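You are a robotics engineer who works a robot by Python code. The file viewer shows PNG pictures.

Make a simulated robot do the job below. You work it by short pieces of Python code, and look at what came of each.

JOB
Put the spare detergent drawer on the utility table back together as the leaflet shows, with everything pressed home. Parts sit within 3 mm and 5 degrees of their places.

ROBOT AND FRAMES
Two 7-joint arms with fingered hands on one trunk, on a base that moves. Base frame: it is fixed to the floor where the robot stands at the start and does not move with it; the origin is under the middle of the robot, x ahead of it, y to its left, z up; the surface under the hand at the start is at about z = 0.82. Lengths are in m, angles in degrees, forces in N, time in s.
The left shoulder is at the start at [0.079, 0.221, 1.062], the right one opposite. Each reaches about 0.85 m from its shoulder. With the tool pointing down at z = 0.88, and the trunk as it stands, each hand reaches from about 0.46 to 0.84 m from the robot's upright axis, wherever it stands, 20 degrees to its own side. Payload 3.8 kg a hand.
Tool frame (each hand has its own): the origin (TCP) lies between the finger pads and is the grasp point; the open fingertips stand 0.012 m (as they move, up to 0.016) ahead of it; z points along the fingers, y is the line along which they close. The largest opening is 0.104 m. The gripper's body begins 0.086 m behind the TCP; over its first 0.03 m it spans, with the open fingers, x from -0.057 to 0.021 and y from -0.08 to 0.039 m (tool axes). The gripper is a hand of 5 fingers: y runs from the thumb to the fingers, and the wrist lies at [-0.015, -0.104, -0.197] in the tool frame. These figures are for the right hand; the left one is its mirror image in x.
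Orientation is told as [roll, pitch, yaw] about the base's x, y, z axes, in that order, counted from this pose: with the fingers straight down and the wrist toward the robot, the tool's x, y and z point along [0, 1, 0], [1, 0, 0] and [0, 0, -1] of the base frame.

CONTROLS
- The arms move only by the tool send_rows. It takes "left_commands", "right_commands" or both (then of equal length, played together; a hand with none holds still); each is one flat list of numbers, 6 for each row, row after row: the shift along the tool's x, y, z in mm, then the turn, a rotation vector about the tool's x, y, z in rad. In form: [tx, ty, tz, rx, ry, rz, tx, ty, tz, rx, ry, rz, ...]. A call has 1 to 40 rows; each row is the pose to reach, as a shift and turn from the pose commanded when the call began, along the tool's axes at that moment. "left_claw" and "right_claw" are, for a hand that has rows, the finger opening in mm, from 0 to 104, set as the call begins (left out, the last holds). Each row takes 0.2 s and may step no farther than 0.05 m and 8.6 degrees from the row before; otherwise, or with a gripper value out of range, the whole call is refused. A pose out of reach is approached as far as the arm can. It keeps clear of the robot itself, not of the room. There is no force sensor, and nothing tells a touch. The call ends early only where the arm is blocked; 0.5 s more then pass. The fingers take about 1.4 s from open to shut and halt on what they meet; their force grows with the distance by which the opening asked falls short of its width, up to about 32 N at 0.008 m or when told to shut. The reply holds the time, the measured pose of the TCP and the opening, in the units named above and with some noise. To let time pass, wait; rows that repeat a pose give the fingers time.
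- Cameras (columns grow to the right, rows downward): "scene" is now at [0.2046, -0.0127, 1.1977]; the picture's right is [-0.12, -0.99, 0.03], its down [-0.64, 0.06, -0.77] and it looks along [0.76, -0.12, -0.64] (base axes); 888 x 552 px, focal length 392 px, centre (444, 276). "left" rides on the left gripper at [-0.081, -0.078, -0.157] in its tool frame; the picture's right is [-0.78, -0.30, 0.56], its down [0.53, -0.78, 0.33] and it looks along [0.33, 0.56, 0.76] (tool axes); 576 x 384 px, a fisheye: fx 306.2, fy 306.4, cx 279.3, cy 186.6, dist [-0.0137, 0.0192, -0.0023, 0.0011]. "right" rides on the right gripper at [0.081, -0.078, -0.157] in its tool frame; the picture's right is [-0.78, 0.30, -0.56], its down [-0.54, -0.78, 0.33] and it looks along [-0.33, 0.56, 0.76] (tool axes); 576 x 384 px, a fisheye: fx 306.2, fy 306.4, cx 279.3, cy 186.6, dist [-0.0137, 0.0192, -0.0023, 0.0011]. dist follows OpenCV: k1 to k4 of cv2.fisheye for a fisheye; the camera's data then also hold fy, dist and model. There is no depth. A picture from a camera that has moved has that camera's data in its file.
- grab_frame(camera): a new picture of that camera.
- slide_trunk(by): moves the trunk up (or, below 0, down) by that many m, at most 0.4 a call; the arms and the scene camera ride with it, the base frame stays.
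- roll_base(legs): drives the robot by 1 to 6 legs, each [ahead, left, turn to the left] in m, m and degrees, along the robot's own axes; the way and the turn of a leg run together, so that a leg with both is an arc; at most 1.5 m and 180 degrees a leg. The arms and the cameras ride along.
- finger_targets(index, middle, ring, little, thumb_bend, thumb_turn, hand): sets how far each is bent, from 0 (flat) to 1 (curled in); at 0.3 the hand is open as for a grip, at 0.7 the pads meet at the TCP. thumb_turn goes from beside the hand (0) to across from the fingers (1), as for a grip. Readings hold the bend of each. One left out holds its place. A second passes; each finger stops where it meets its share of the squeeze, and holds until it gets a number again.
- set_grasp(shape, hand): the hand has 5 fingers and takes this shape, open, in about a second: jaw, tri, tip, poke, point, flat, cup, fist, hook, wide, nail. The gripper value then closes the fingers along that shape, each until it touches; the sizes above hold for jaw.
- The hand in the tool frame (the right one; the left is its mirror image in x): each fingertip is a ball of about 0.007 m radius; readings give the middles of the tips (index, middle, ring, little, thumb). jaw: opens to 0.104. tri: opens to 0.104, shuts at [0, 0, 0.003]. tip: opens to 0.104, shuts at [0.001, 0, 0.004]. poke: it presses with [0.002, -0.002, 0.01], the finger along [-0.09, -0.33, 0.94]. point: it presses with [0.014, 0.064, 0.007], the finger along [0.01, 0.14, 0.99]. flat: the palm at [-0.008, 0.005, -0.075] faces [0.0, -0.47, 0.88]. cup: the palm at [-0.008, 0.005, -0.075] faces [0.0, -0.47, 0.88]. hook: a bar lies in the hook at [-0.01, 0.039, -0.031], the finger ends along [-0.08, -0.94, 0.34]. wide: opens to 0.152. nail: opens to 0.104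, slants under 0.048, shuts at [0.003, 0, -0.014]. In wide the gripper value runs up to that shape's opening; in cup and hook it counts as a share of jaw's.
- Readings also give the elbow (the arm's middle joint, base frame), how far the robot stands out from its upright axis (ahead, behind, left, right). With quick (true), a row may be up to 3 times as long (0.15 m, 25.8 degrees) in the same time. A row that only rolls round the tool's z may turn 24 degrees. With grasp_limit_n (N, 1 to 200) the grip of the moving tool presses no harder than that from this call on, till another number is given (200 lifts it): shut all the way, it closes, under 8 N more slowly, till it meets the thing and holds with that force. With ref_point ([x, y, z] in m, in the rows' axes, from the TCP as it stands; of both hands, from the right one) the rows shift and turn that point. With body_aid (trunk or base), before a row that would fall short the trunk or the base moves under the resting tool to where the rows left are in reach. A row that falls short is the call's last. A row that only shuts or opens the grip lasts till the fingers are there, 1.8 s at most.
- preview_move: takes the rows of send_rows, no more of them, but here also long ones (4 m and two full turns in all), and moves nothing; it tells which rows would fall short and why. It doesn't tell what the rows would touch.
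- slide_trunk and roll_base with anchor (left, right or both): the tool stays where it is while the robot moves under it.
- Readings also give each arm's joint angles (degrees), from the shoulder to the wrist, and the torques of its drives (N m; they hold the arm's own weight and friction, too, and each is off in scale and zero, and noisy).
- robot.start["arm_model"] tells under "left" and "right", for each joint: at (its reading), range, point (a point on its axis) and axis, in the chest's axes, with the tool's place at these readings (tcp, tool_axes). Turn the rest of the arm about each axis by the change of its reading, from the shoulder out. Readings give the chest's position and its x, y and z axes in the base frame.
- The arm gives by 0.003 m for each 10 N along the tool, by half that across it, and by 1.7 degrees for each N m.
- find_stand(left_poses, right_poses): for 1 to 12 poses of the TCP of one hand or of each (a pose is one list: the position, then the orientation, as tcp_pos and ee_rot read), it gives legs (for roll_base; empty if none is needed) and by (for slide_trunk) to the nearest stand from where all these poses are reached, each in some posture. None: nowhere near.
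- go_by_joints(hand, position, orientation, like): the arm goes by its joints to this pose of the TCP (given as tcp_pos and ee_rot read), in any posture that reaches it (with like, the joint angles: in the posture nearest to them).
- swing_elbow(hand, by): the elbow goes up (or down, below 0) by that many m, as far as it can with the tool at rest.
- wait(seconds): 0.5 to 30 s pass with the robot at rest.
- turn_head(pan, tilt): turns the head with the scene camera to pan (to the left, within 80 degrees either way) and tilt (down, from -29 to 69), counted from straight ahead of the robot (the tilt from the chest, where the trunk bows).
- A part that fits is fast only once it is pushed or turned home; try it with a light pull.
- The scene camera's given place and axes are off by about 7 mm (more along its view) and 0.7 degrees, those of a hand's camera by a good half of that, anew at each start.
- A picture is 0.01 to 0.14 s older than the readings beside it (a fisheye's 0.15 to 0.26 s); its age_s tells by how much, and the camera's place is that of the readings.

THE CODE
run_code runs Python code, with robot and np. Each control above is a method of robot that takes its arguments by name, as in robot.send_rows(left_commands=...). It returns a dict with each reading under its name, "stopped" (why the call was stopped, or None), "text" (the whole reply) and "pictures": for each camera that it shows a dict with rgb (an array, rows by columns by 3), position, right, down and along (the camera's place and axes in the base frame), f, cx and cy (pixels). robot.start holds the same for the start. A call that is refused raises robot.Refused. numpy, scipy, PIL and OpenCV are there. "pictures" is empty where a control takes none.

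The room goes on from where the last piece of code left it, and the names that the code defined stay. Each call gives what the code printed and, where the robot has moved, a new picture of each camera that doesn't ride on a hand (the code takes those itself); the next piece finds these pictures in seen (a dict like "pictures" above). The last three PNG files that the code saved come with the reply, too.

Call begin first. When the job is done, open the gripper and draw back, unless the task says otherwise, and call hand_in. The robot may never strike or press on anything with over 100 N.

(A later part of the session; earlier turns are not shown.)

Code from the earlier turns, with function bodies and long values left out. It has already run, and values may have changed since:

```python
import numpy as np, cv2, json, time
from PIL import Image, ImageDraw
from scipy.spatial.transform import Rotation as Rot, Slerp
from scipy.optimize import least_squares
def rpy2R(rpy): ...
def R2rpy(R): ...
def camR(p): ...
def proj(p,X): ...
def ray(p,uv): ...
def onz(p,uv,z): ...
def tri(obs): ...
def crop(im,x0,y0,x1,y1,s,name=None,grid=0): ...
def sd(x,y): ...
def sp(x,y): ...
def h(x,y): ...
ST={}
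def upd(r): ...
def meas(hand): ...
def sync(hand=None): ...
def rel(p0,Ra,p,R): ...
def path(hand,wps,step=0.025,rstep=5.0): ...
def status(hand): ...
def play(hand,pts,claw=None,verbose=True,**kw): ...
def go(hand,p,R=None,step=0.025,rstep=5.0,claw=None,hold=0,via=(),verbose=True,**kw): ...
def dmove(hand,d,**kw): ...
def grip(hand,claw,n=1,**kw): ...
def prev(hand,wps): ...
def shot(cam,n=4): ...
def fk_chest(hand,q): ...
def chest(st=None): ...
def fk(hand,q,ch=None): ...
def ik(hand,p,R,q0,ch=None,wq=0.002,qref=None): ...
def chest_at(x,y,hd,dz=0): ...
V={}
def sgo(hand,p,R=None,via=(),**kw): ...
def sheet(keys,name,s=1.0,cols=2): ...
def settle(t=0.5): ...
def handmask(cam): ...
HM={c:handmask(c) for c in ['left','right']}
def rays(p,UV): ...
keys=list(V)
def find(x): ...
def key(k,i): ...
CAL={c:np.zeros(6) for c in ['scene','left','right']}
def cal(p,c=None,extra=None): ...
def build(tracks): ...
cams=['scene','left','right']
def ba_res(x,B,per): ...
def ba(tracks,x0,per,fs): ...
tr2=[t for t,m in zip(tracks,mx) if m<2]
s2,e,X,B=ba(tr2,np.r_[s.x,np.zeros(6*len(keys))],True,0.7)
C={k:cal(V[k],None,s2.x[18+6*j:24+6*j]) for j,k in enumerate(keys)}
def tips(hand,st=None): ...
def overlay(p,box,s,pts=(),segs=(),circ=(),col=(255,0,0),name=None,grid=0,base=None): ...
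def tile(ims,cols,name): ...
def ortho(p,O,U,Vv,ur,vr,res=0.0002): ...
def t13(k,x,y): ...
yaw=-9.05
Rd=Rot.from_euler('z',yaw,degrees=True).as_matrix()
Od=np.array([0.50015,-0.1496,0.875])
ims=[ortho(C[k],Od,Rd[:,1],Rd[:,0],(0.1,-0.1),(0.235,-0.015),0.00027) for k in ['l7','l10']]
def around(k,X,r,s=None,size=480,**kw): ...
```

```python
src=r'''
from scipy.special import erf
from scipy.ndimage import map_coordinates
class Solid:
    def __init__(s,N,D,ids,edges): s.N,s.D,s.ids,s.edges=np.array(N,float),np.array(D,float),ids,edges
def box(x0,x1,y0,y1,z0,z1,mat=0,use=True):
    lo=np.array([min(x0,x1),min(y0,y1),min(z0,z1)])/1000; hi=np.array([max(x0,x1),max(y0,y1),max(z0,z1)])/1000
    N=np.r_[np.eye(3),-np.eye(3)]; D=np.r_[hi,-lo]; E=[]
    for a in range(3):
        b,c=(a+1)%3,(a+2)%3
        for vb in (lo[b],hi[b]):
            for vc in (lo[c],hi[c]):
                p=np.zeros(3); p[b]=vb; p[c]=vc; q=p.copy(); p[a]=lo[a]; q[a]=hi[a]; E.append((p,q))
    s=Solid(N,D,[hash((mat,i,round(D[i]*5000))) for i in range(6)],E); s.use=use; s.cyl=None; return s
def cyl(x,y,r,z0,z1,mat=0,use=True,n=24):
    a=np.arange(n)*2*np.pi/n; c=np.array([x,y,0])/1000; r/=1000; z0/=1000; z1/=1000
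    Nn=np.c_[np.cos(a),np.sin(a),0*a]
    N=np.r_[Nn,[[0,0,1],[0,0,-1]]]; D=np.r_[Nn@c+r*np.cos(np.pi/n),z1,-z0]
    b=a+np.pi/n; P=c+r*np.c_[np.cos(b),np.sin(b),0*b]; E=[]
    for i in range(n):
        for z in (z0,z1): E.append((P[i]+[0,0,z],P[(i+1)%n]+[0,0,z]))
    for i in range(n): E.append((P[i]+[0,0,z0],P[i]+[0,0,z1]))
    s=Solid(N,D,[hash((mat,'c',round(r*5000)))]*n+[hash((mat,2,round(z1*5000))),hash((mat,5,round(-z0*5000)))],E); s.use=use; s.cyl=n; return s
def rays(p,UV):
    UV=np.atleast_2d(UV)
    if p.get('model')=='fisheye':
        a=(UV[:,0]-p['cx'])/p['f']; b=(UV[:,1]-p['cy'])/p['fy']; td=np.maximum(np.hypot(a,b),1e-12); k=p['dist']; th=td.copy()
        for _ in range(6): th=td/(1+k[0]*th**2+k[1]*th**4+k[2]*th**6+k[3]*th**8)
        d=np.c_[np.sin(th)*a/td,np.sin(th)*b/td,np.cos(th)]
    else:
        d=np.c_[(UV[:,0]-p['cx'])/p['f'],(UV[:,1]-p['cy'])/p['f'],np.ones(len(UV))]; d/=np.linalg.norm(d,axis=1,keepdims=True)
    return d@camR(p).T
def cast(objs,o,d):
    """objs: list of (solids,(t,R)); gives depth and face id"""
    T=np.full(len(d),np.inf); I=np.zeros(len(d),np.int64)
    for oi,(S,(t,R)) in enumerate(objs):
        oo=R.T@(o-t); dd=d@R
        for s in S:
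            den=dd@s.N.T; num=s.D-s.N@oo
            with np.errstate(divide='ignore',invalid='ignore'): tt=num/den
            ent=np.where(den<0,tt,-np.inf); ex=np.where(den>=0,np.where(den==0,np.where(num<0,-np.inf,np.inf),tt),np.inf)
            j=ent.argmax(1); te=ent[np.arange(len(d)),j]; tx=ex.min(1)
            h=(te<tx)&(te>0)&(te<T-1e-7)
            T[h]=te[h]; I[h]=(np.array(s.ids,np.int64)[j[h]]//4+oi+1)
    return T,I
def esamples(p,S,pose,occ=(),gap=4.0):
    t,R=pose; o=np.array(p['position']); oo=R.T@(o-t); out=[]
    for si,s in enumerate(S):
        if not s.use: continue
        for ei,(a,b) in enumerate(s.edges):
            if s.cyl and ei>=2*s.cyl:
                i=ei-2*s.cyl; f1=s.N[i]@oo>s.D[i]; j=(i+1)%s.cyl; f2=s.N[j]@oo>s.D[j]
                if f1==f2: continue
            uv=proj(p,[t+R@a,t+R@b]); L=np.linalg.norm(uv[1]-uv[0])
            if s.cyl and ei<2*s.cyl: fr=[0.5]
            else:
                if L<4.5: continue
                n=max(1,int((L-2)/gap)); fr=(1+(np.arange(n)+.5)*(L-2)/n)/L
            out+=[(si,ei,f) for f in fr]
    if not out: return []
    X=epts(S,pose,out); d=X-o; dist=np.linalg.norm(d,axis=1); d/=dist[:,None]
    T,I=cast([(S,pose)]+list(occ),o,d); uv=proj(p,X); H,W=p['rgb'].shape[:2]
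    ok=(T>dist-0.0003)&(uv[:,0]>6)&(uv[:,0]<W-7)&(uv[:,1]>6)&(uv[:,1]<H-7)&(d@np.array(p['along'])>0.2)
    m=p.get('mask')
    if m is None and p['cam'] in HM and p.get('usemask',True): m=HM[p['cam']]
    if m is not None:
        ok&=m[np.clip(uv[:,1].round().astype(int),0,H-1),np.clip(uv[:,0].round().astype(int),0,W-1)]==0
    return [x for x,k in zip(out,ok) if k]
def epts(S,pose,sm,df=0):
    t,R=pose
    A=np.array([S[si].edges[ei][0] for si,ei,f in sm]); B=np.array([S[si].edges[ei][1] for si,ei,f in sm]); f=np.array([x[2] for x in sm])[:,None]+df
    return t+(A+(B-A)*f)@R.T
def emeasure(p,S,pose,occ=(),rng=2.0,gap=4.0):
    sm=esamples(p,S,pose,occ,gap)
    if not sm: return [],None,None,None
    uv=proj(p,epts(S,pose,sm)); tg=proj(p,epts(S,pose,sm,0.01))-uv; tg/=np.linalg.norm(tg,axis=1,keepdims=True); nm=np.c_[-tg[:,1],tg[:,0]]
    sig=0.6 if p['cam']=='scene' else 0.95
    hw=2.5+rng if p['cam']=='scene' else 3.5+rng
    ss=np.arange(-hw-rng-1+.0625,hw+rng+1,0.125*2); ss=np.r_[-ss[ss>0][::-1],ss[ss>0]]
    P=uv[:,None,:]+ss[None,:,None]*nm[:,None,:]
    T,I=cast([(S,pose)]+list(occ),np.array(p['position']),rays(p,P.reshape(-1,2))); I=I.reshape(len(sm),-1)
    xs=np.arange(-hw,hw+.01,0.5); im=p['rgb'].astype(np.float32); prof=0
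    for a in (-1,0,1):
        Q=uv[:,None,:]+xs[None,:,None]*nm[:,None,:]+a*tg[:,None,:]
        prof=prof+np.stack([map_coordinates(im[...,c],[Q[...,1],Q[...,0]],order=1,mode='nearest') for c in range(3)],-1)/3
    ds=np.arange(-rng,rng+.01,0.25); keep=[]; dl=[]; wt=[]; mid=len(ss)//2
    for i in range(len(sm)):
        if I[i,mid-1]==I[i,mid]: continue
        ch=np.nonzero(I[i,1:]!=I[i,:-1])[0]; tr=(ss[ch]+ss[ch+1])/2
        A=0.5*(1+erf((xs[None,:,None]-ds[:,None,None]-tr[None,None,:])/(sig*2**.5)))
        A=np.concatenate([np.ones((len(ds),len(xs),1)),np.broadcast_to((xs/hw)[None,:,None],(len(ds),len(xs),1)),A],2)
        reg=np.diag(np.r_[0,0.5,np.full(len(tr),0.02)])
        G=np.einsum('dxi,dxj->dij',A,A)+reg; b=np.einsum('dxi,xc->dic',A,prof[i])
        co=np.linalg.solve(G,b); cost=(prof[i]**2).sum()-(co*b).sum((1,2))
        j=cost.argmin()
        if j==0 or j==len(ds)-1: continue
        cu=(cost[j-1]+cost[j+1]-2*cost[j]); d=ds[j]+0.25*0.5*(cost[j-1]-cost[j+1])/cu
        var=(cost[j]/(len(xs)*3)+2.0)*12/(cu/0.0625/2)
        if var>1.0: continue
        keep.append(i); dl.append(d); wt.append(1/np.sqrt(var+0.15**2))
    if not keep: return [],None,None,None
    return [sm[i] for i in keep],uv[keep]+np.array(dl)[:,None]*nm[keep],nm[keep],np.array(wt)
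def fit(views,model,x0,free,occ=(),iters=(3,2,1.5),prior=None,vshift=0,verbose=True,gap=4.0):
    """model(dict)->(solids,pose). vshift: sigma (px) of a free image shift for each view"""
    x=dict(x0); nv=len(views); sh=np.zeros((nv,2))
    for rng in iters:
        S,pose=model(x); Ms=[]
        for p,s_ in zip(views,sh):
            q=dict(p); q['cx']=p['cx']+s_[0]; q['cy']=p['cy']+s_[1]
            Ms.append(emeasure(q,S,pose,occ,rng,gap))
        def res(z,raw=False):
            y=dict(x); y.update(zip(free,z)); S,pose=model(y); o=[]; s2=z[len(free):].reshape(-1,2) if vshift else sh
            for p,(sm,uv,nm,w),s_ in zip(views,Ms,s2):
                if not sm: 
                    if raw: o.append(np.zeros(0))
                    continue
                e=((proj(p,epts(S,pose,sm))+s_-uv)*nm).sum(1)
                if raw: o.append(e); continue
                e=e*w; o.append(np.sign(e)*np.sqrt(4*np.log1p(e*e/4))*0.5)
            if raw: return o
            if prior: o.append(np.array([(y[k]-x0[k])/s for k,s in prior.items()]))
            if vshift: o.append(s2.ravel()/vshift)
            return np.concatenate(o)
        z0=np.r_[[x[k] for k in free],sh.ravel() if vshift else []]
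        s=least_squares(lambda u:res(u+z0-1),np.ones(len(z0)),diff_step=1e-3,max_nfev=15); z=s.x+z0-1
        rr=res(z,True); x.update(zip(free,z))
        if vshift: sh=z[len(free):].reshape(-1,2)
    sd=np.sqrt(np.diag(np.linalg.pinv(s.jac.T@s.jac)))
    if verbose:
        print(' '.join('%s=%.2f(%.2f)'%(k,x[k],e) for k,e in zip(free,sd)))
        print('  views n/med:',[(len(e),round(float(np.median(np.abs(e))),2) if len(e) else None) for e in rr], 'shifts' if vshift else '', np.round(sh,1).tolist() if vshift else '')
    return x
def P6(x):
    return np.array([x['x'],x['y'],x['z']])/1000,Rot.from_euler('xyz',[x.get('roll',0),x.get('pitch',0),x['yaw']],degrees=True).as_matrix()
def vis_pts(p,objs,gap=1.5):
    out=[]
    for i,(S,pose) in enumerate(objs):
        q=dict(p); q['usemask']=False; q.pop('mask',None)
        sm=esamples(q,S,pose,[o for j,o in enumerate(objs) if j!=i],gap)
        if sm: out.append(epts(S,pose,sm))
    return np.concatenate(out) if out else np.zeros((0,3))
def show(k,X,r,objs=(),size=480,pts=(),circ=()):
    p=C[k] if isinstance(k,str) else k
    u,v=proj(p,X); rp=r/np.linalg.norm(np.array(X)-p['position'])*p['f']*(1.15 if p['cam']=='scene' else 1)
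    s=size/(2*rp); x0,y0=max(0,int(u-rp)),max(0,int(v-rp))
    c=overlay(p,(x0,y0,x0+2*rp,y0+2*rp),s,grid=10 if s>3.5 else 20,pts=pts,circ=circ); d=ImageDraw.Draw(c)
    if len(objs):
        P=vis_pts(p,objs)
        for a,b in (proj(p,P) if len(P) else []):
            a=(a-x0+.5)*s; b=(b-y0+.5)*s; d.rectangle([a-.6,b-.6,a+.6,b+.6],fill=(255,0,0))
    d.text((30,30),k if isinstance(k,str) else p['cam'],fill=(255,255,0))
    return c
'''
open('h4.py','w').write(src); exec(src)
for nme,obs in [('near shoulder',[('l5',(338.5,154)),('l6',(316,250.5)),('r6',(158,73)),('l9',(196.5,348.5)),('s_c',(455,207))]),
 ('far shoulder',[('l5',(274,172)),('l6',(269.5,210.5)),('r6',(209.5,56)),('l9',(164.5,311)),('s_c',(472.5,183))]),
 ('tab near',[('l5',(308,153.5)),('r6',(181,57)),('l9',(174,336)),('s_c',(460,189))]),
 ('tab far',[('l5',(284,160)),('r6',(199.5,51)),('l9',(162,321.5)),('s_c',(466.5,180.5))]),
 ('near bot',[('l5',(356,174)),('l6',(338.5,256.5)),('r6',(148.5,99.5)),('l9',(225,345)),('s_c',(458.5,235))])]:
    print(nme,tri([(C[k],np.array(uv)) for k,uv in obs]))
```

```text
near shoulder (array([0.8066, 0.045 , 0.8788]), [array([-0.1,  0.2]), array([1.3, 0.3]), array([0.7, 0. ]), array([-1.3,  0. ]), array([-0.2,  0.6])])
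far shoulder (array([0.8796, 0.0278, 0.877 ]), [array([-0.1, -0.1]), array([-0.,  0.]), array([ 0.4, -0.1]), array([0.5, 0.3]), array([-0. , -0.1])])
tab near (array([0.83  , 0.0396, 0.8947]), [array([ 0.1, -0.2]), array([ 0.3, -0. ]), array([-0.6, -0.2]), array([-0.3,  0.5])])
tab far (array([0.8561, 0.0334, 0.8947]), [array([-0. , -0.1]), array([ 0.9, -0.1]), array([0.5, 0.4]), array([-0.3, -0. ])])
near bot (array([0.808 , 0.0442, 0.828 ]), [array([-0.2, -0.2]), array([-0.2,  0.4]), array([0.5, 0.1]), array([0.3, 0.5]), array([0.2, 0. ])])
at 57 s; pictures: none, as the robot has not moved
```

```python
# divider frame: x across thickness, y along width, z up from its lower edge
def m_div(x):
    S=[box(-x['t']/2,x['t']/2,-x['w']/2,x['w']/2,0,x['h'],1),box(-x['t']/2,x['t']/2,-x['tw']/2,x['tw']/2,x['h'],x['h']+x['th'],1)]
    if x.get('rails',0):
        for s_ in (1,-1): S.append(box(s_*x['rg'],s_*(x['rg']+x['rt']),-x['rl'],x['rl'],0,x['rh'],2))
    return S,P6(x)
xd=dict(x=843,y=36.4,z=827,yaw=-103.4,t=3,w=74,h=50,tw=26,th=17,rails=1,rg=2.2,rt=3,rl=24,rh=12,roll=0,pitch=0)
vs=['l5','l6','r6','l9','s_c','l2','l4','s_d','r3','l1']
xd=fit([C[k] for k in vs],m_div,xd,['x','y','z','yaw','pitch','t','w','h','tw','th','rg','rt','rl','rh'],vshift=0.7,gap=3)
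tile([show(k,[0.83,0.04,0.86],0.055,[m_div(xd)]) for k in vs[:6]],3,'div.png')
# drawer frame: x to the rear from the flange's front face, y left, z up from the table
def m_dr(x):
    L,W,H,t,fl=x['L'],x['W']/2,x['H'],x['t'],x['fl']
    S=[box(x['ft'],L,W-t,W,0,H),box(x['ft'],L,-W,-W+t,0,H),box(L-t,L,-W,W,0,H),box(x['ft'],L,x['vm']-t/2,x['vm']+t/2,0,H),
       box(x['uc']-t/2,x['uc']+t/2,-W,x['vm'],0,H),box(0,x['ft'],-x['fw']/2,x['fw']/2,0,H+x['fh']),box(x['ft'],L,-W,W,0,fl,use=False)]
    for uu in (x['s1'],x['s2']):
        for sg in (1,-1):
            for v0,v1 in ((W-t-5,W-t),(x['vm']+t/2,x['vm']+t/2+5)):
                S.append(box(uu+sg*3.3,uu+sg*5.6,v0,v1,fl,H-x['rd'],use=False))
    for (u,v) in ((x['iu'],x['iv']),(x['iiu'],x['iiv']+3.6),(x['iiu'],x['iiv']-3.6)):
        S.append(box(u-8.6,u+8.6,v-1.6,v+1.6,fl,fl+0.1,mat=3))
    S.append(cyl(x['pu'],x['pv'],x['pr'],fl,x['ph'],use=False))
    return S,P6(x)
xr=dict(x=500.1,y=-150.1,z=821,yaw=-9.05,L=220,W=160,H=55,t=2.5,fl=3,ft=3,fw=170,fh=0,vm=0,uc=110,s1=64.5,s2=155.5,rd=1,iu=55,iv=-39.5,iiu=110,iiv=39.5,pu=165,pv=-39.5,pr=5,ph=38,roll=0,pitch=0)
vs=['l7','l9','l10','r1','r2','r3','r4','r5','s_d','s_b','l4','r6']
t0=time.time()
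xr=fit([C[k] for k in vs],m_dr,xr,['x','y','z','yaw','L','W','H','t','fl','ft','fw','fh','vm','uc','iu','iv','iiu','iiv'],vshift=0.7,gap=8,iters=(2,1.5))
print(time.time()-t0)
tile([show(k,[0.61,-0.165,0.86],0.13,[m_dr(xr)],size=740) for k in ['l9','r3','s_d','l10']],2,'dr.png')
```

```text
x=843.38(0.52) y=36.54(0.32) z=826.65(0.68) yaw=-103.46(0.09) pitch=0.28(0.10) t=3.27(0.09) w=74.22(0.31) h=50.34(0.35) tw=26.64(0.39) th=18.30(0.32) rg=2.81(0.15) rt=4.80(0.12) rl=24.87(0.30) rh=12.46(0.27)
  views n/med: [(95, 0.19), (107, 0.18), (96, 0.09), (96, 0.09), (67, 0.08), (54, 0.2), (65, 0.18), (76, 0.11), (39, 0.08), (60, 0.24)] shifts [[0.0, -0.0], [0.1, -0.0], [-0.2, 0.3], [0.0, -0.1], [0.1, 0.1], [-0.4, 0.2], [-0.4, -0.1], [0.2, 0.3], [0.2, 0.2], [-0.2, -0.1]]
x=499.79(0.11) y=-149.74(0.09) z=823.71(0.29) yaw=-8.97(0.01) L=219.39(0.15) W=159.40(0.11) H=53.53(0.24) t=2.54(0.02) fl=2.96(0.31) ft=2.91(0.05) fw=171.90(0.32) fh=0.13(0.13) vm=-0.19(0.02) uc=109.87(0.07) iu=54.85(0.23) iv=-38.69(0.08) iiu=98.35(14.54) iiv=39.63(0.06)
  views n/med: [(252, 0.11), (302, 0.1), (263, 0.1), (188, 0.07), (225, 0.08), (259, 0.08), (237, 0.13), (192, 0.14), (241, 0.08), (237, 0.07), (137, 0.16), (127, 0.2)] shifts [[-0.3, -0.4], [-0.1, -0.2], [-0.1, -0.0], [0.2, -0.1], [0.6, -0.3], [0.0, 0.1], [0.1, -0.2], [0.2, 0.2], [0.2, -0.0], [0.2, -0.1], [-0.3, 0.6], [-0.2, -0.1]]
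18.185601711273193
at 57 s; pictures: div.png, dr.png
```

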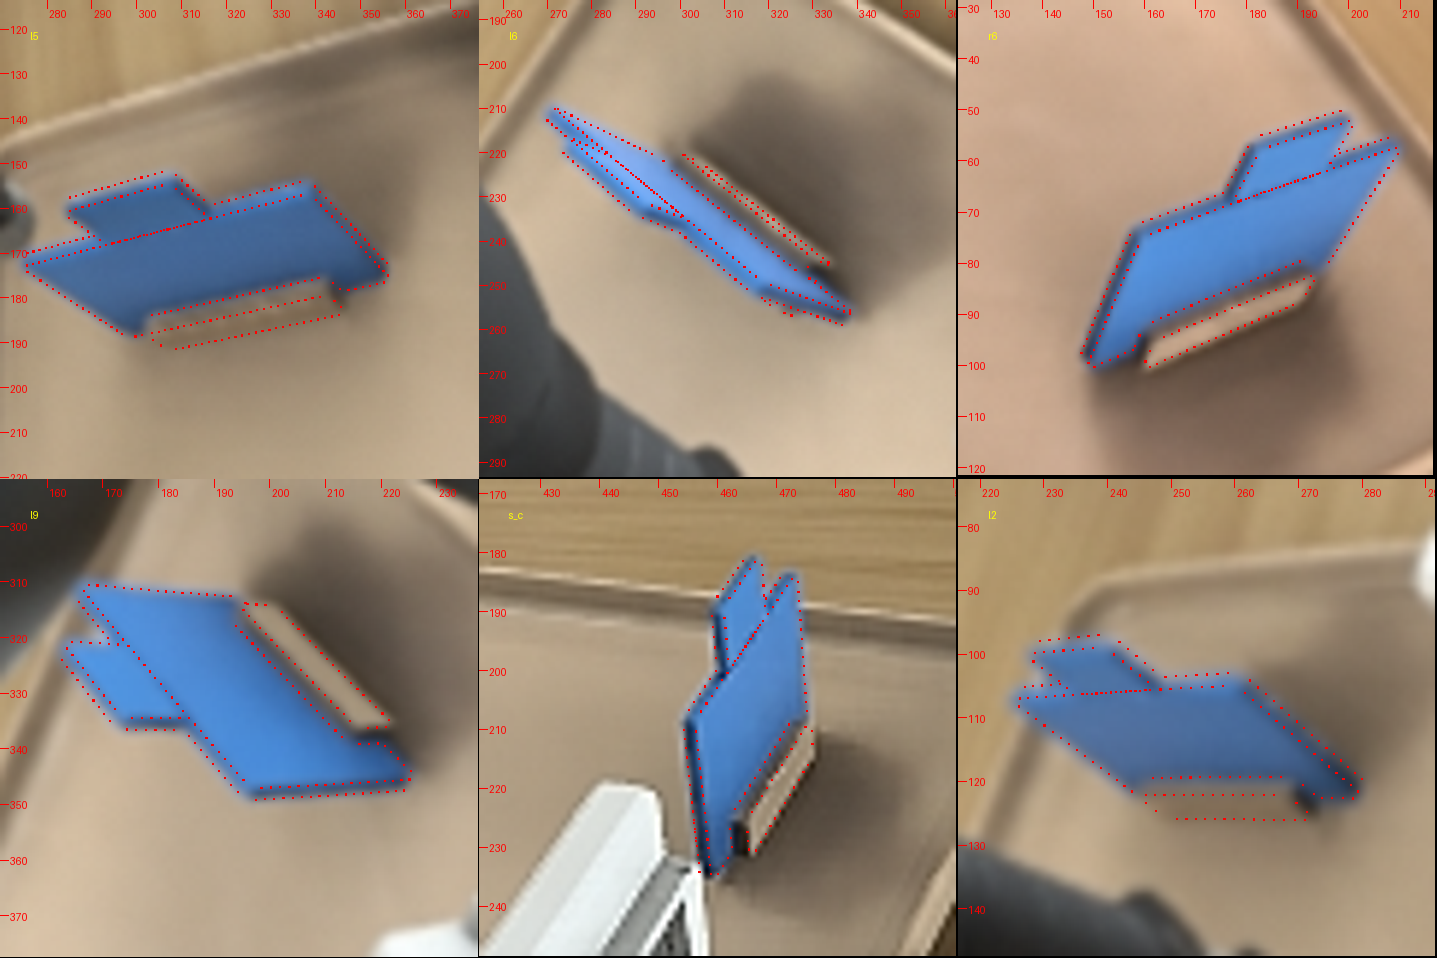

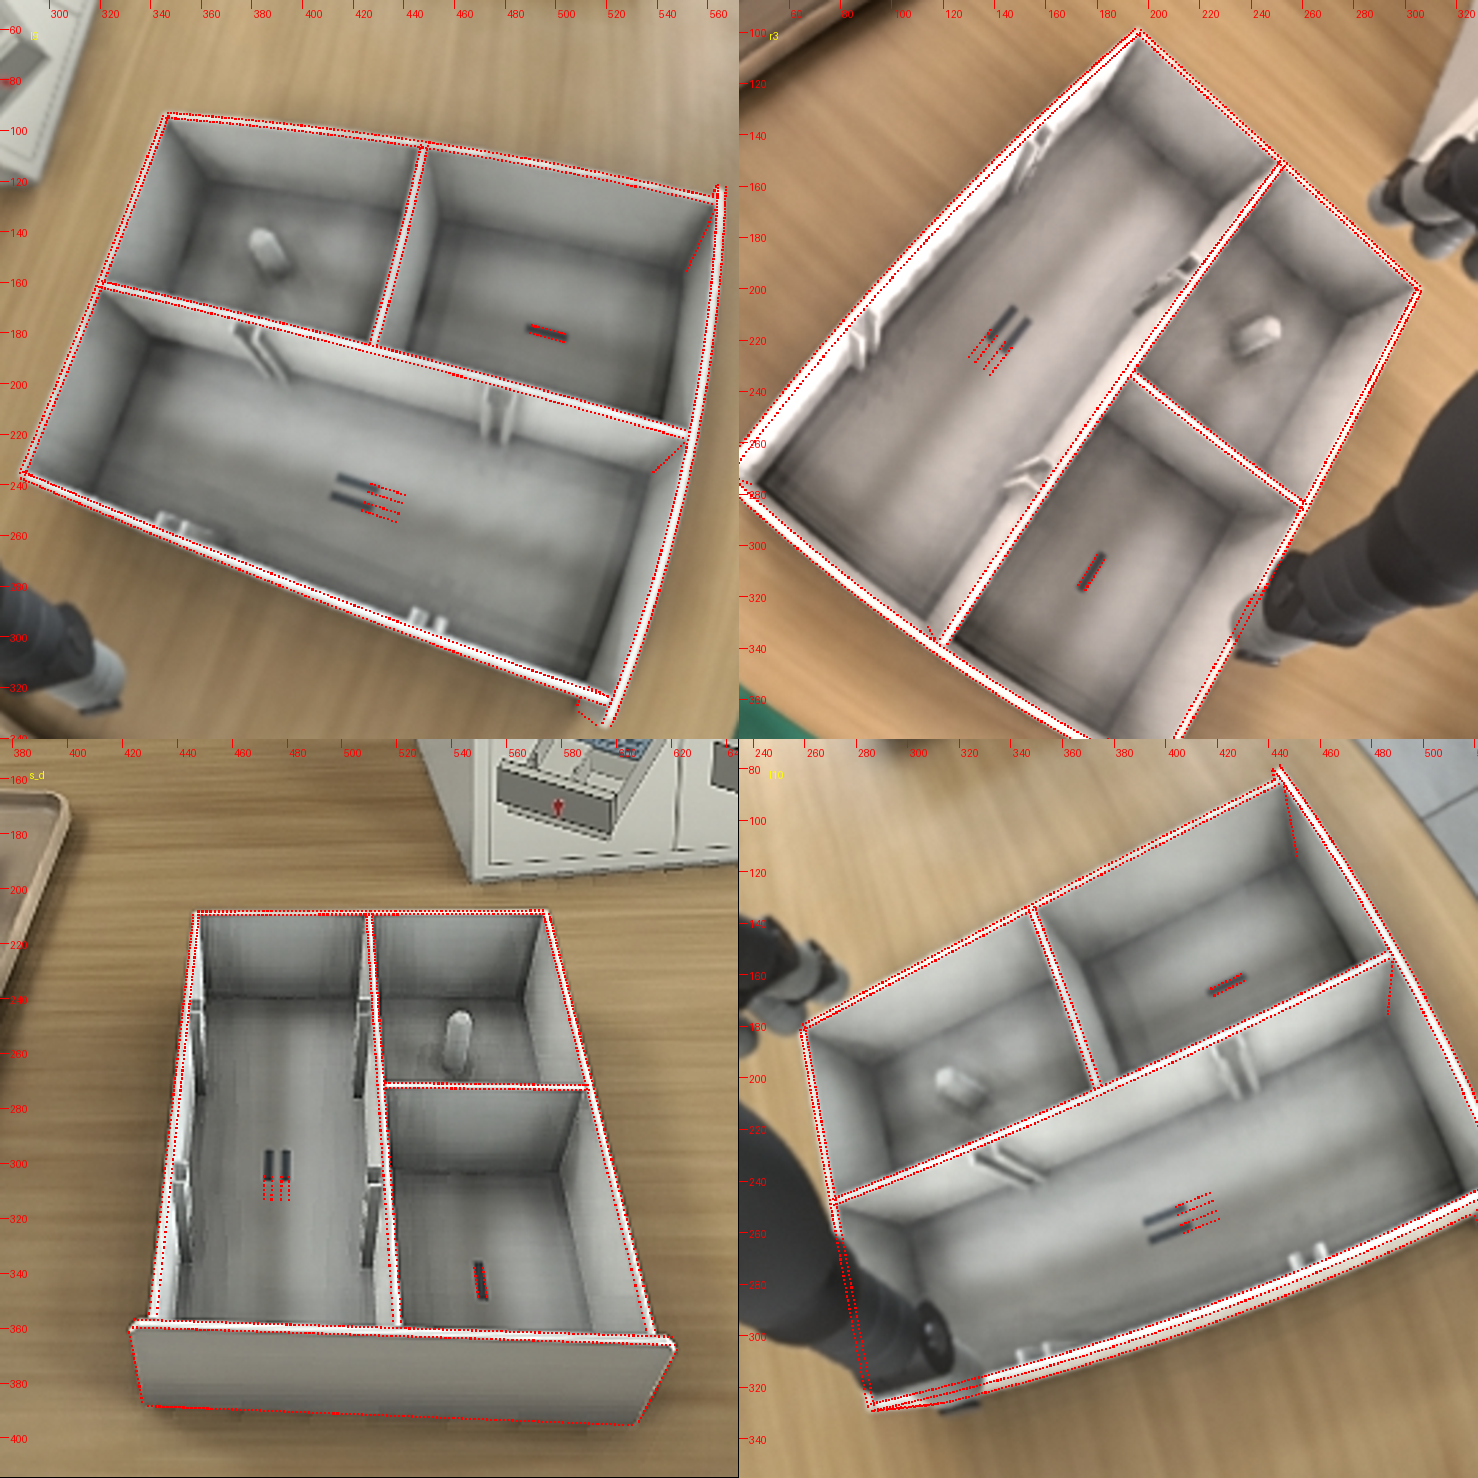

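```python
xr['iiu']=110; xr['vm']=0
td,Rd=P6(xr)
def D(u,v,w): return td+Rd@np.array([u,v,w])/1000
ims=[ortho(C[k],D(0,v,0),Rd[:,0],Rd[:,2],(0.135,0.175),(0.06,-0.002),0.00011) for k,v in [('l10',6.2),('l9',6.2),('r4',72.2),('l4',6.2)]]
ims+=[ortho(C[k],D(0,v0,xr['H']-0.5),Rd[:,1],Rd[:,0],(0.02,-0.02),(0.187,0.125),0.00011) for k,v0 in [('r2',0),('r6',75),('l10',75),('l9',75)]]
tile(ims,4,'ribs.png')
tile([show(k,D(165,-39,25),0.03,[]) for k in ['l7','l9','r2','r4','r5','s_b']],3,'pipe.png')
```

```text
at 57 s; pictures: ribs.png, pipe.png
```

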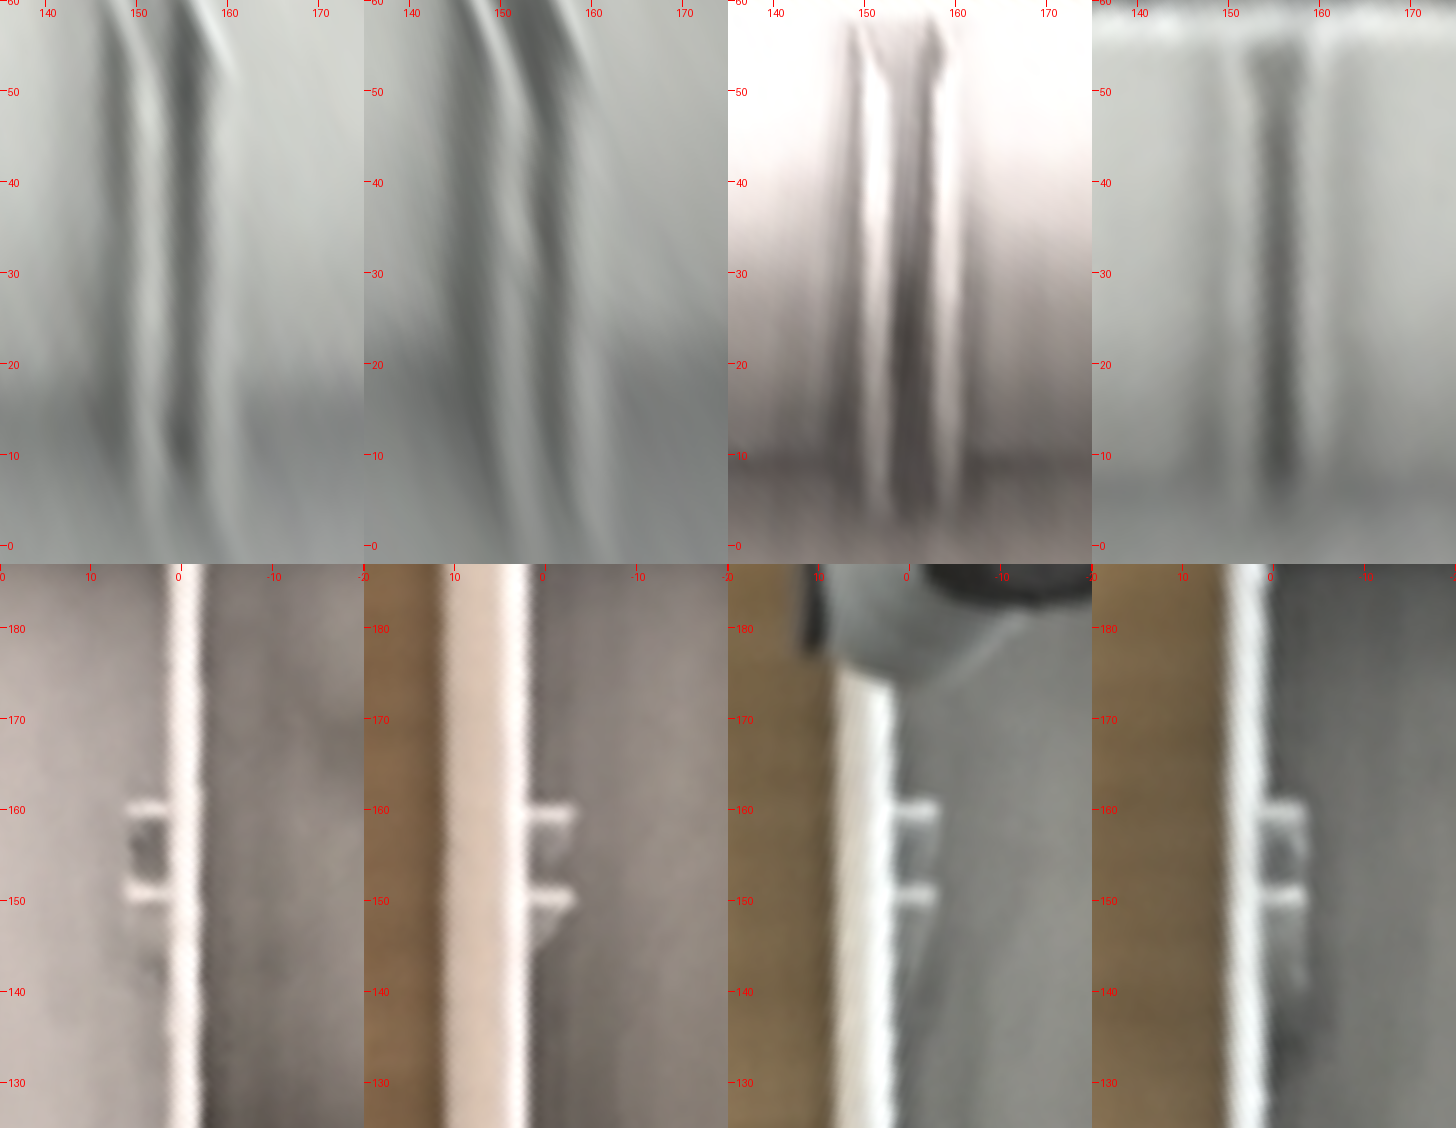

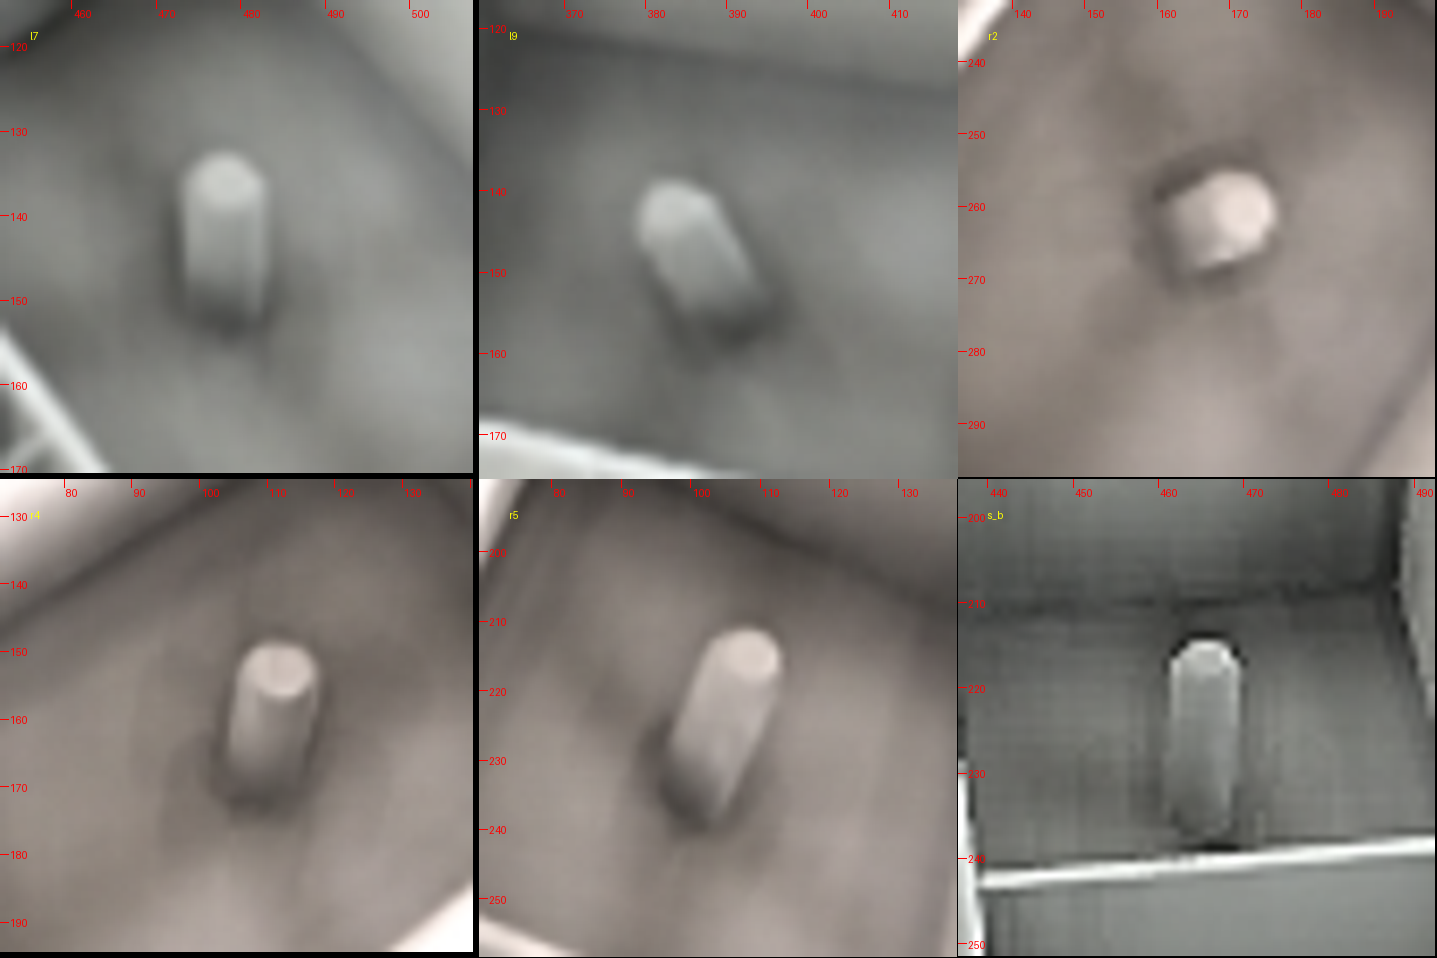

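```python
xr['s2']=155.2; xr['s1']=64.3
X,res=tri([(C[k],np.array(uv)) for k,uv in [('l7',(478.2,136)),('l9',(383.2,142)),('r2',(171.7,260.5)),('r4',(111.8,152.7)),('r5',(108,214.8)),('s_b',(465.5,216.3))]])
print(Rd.T@(X-td)*1000,res)
tile([show(k,[0.648,0.274,0.85],0.035,[]) for k in ['l1','l2','l3','s_c','s_a','l0']],3,'cap.png')
tile([show(k,[0.755,0.177,0.84],0.07,[]) for k in ['l1','l2','l3','l5','s_c','r6']],3,'gr.png')
tile([show(k,[0.655,0.07,0.865],0.11,[],size=720) for k in ['l2','l4','s_c','s_a']],2,'pan.png')
```

```text
[169.5789 -38.8842  34.342 ] [array([0.1, 0.3]), array([-0.1,  0.4]), array([-0.1,  0.3]), array([ 0.2, -0. ]), array([ 0.7, -0.4]), array([-0.1,  0. ])]
at 57 s; pictures: cap.png, gr.png, pan.png
```

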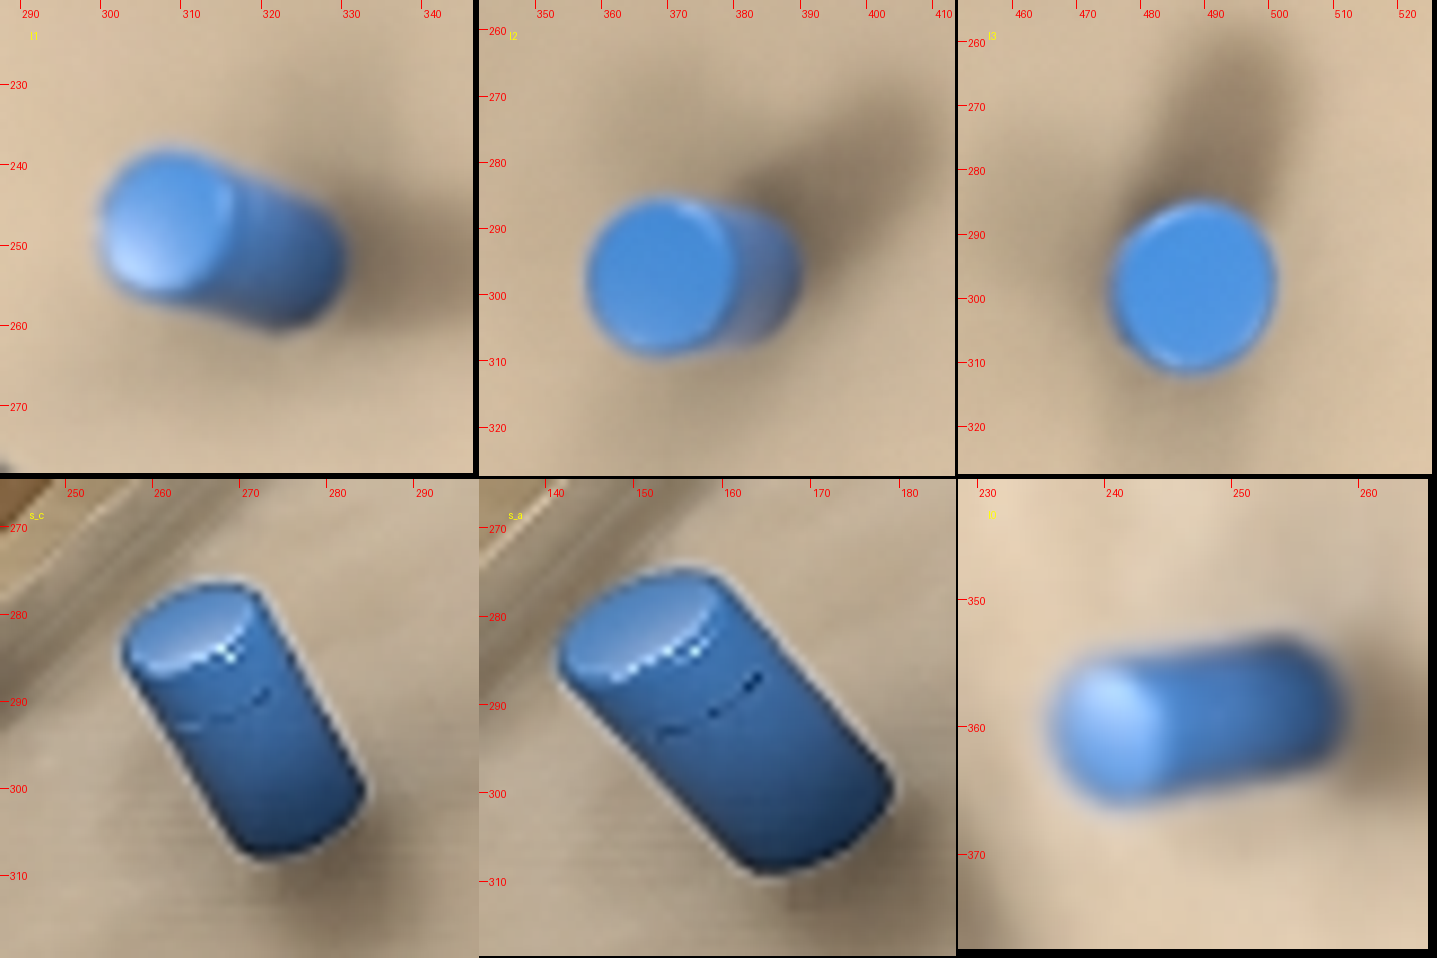

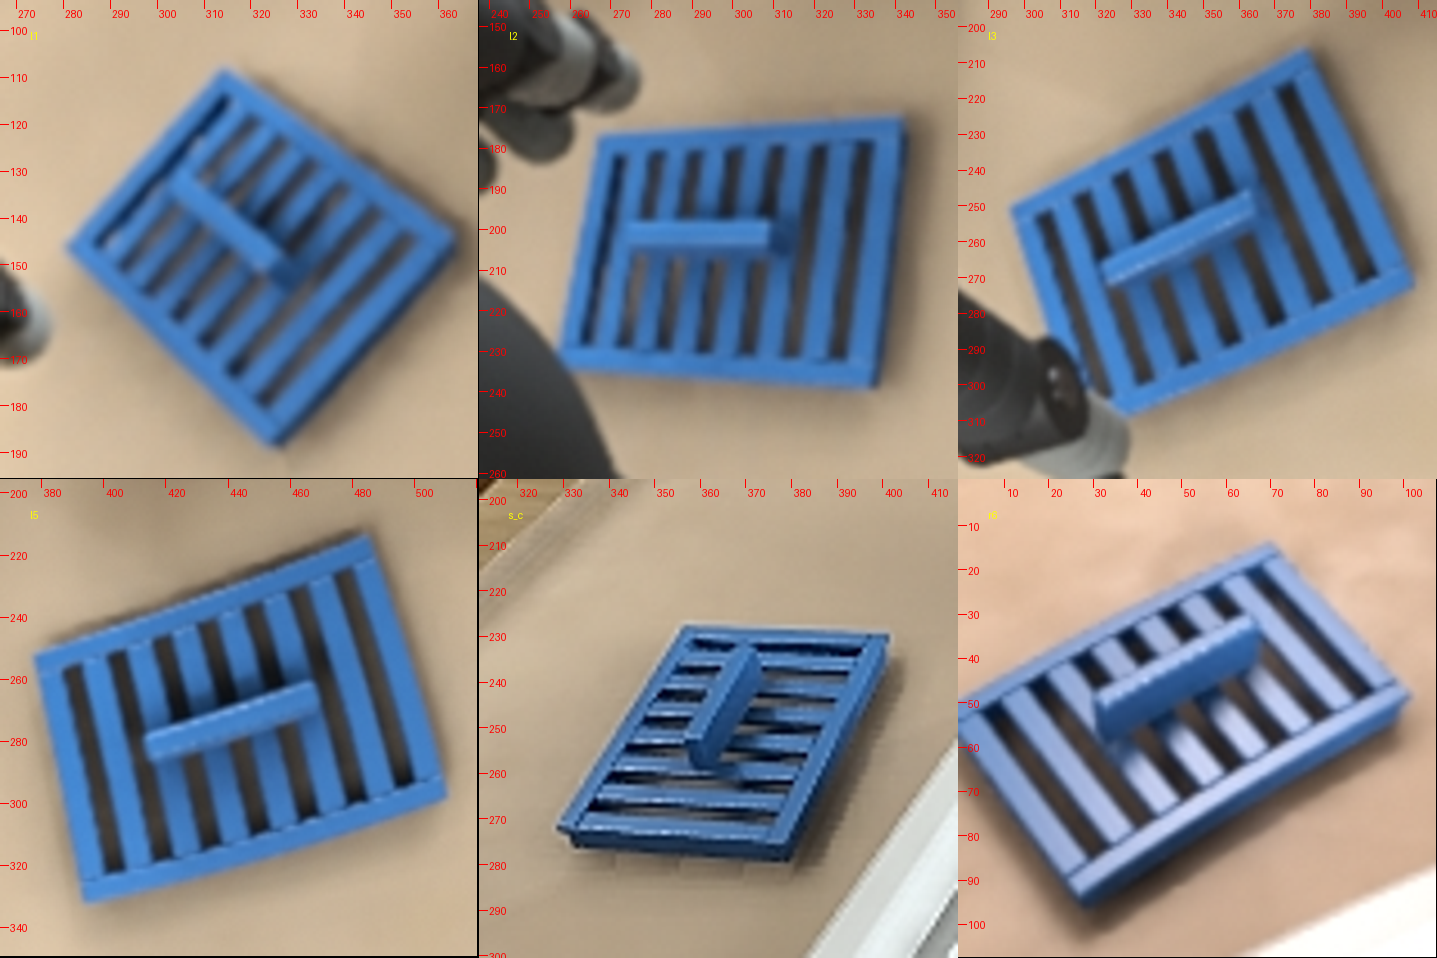

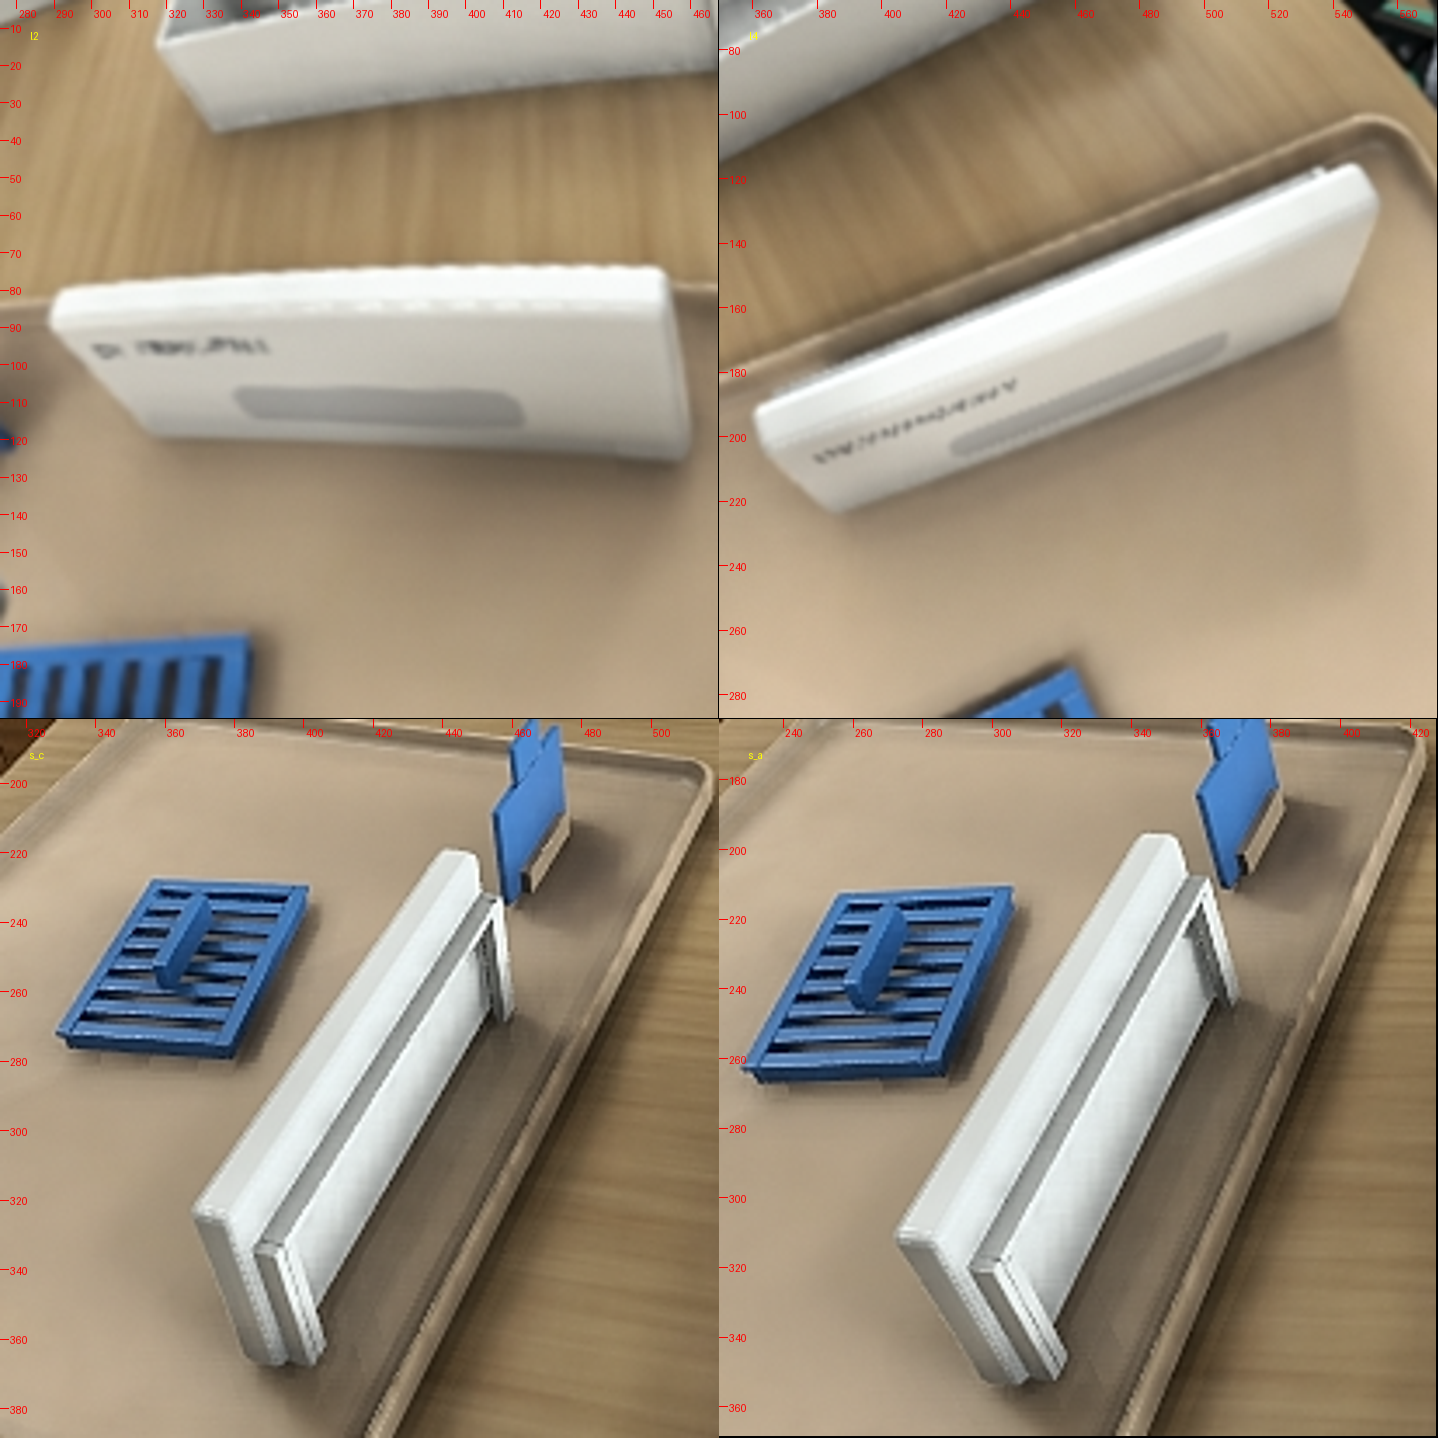

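```python
xr['pu'],xr['pv'],xr['ph']=169.6,-38.9,34.3
r=upd(robot.set_grasp(shape='tri',hand='left'))
print(ST['left_opening'],ST['left_bend'],ST['left_fingertips'])
for o in [40,20,3]:
    grip('left',o,verbose=False); settle(); print(o,ST['left_opening'],ST['left_bend'],ST['left_fingertips'])
a=shot('left',1)
upd(robot.turn_head(pan=40,tilt=15)); b=shot('scene',1)
tile([show(a,meas('left')[0],0.06,size=700,circ=[]),show(cal(b),meas('left')[0]+[0,0,0.03],0.08,size=700,circ=[(x,0.007) for x in tips('left')])],2,'a.png')
grip('left',30)
upd(robot.turn_head(pan=22,tilt=30))
```

```text
0.1019 [0.31, 0.3, 0.93, 0.92, 0.3, 0.97] [[-0.0077, 0.0576, 0.0028], [0.0082, 0.0589, 0.0041], [0.0247, -0.007, -0.0515], [0.0357, -0.0088, -0.0553], [-0.0001, -0.0585, 0.0028]]
40 0.0406 [0.55, 0.55, 0.95, 0.96, 0.54, 1.0] [[-0.0088, 0.0272, 0.0032], [0.0096, 0.0272, 0.0034], [0.0248, -0.0069, -0.0551], [0.0358, -0.0076, -0.0619], [-0.0002, -0.0279, 0.0031]]
20 0.0209 [0.63, 0.62, 0.95, 0.96, 0.62, 1.0] [[-0.0088, 0.0174, 0.0037], [0.0089, 0.0173, 0.0043], [0.0258, -0.0073, -0.056], [0.0373, -0.008, -0.0623], [-0.0002, -0.0168, 0.0035]]
3 0.0028 [0.69, 0.69, 0.95, 0.96, 0.69, 1.0] [[-0.0093, 0.0079, 0.0038], [0.0091, 0.0096, 0.0042], [0.0258, -0.0073, -0.056], [0.0373, -0.008, -0.0623], [0.0007, -0.0108, 0.0026]]
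left pos [0.7196 0.2188 1.0212] rpy [ -0.2  -0.1 -70.1] open 0.0294 | err(mm) [-0.4 -1.2  1.2] rot [-0.16  0.15 -0.1 ] | q [104.5, 86.1, -63.8, 85.3, 116.0, -91.4, -44.5]
at 67 s; pictures: scene, a.png
```

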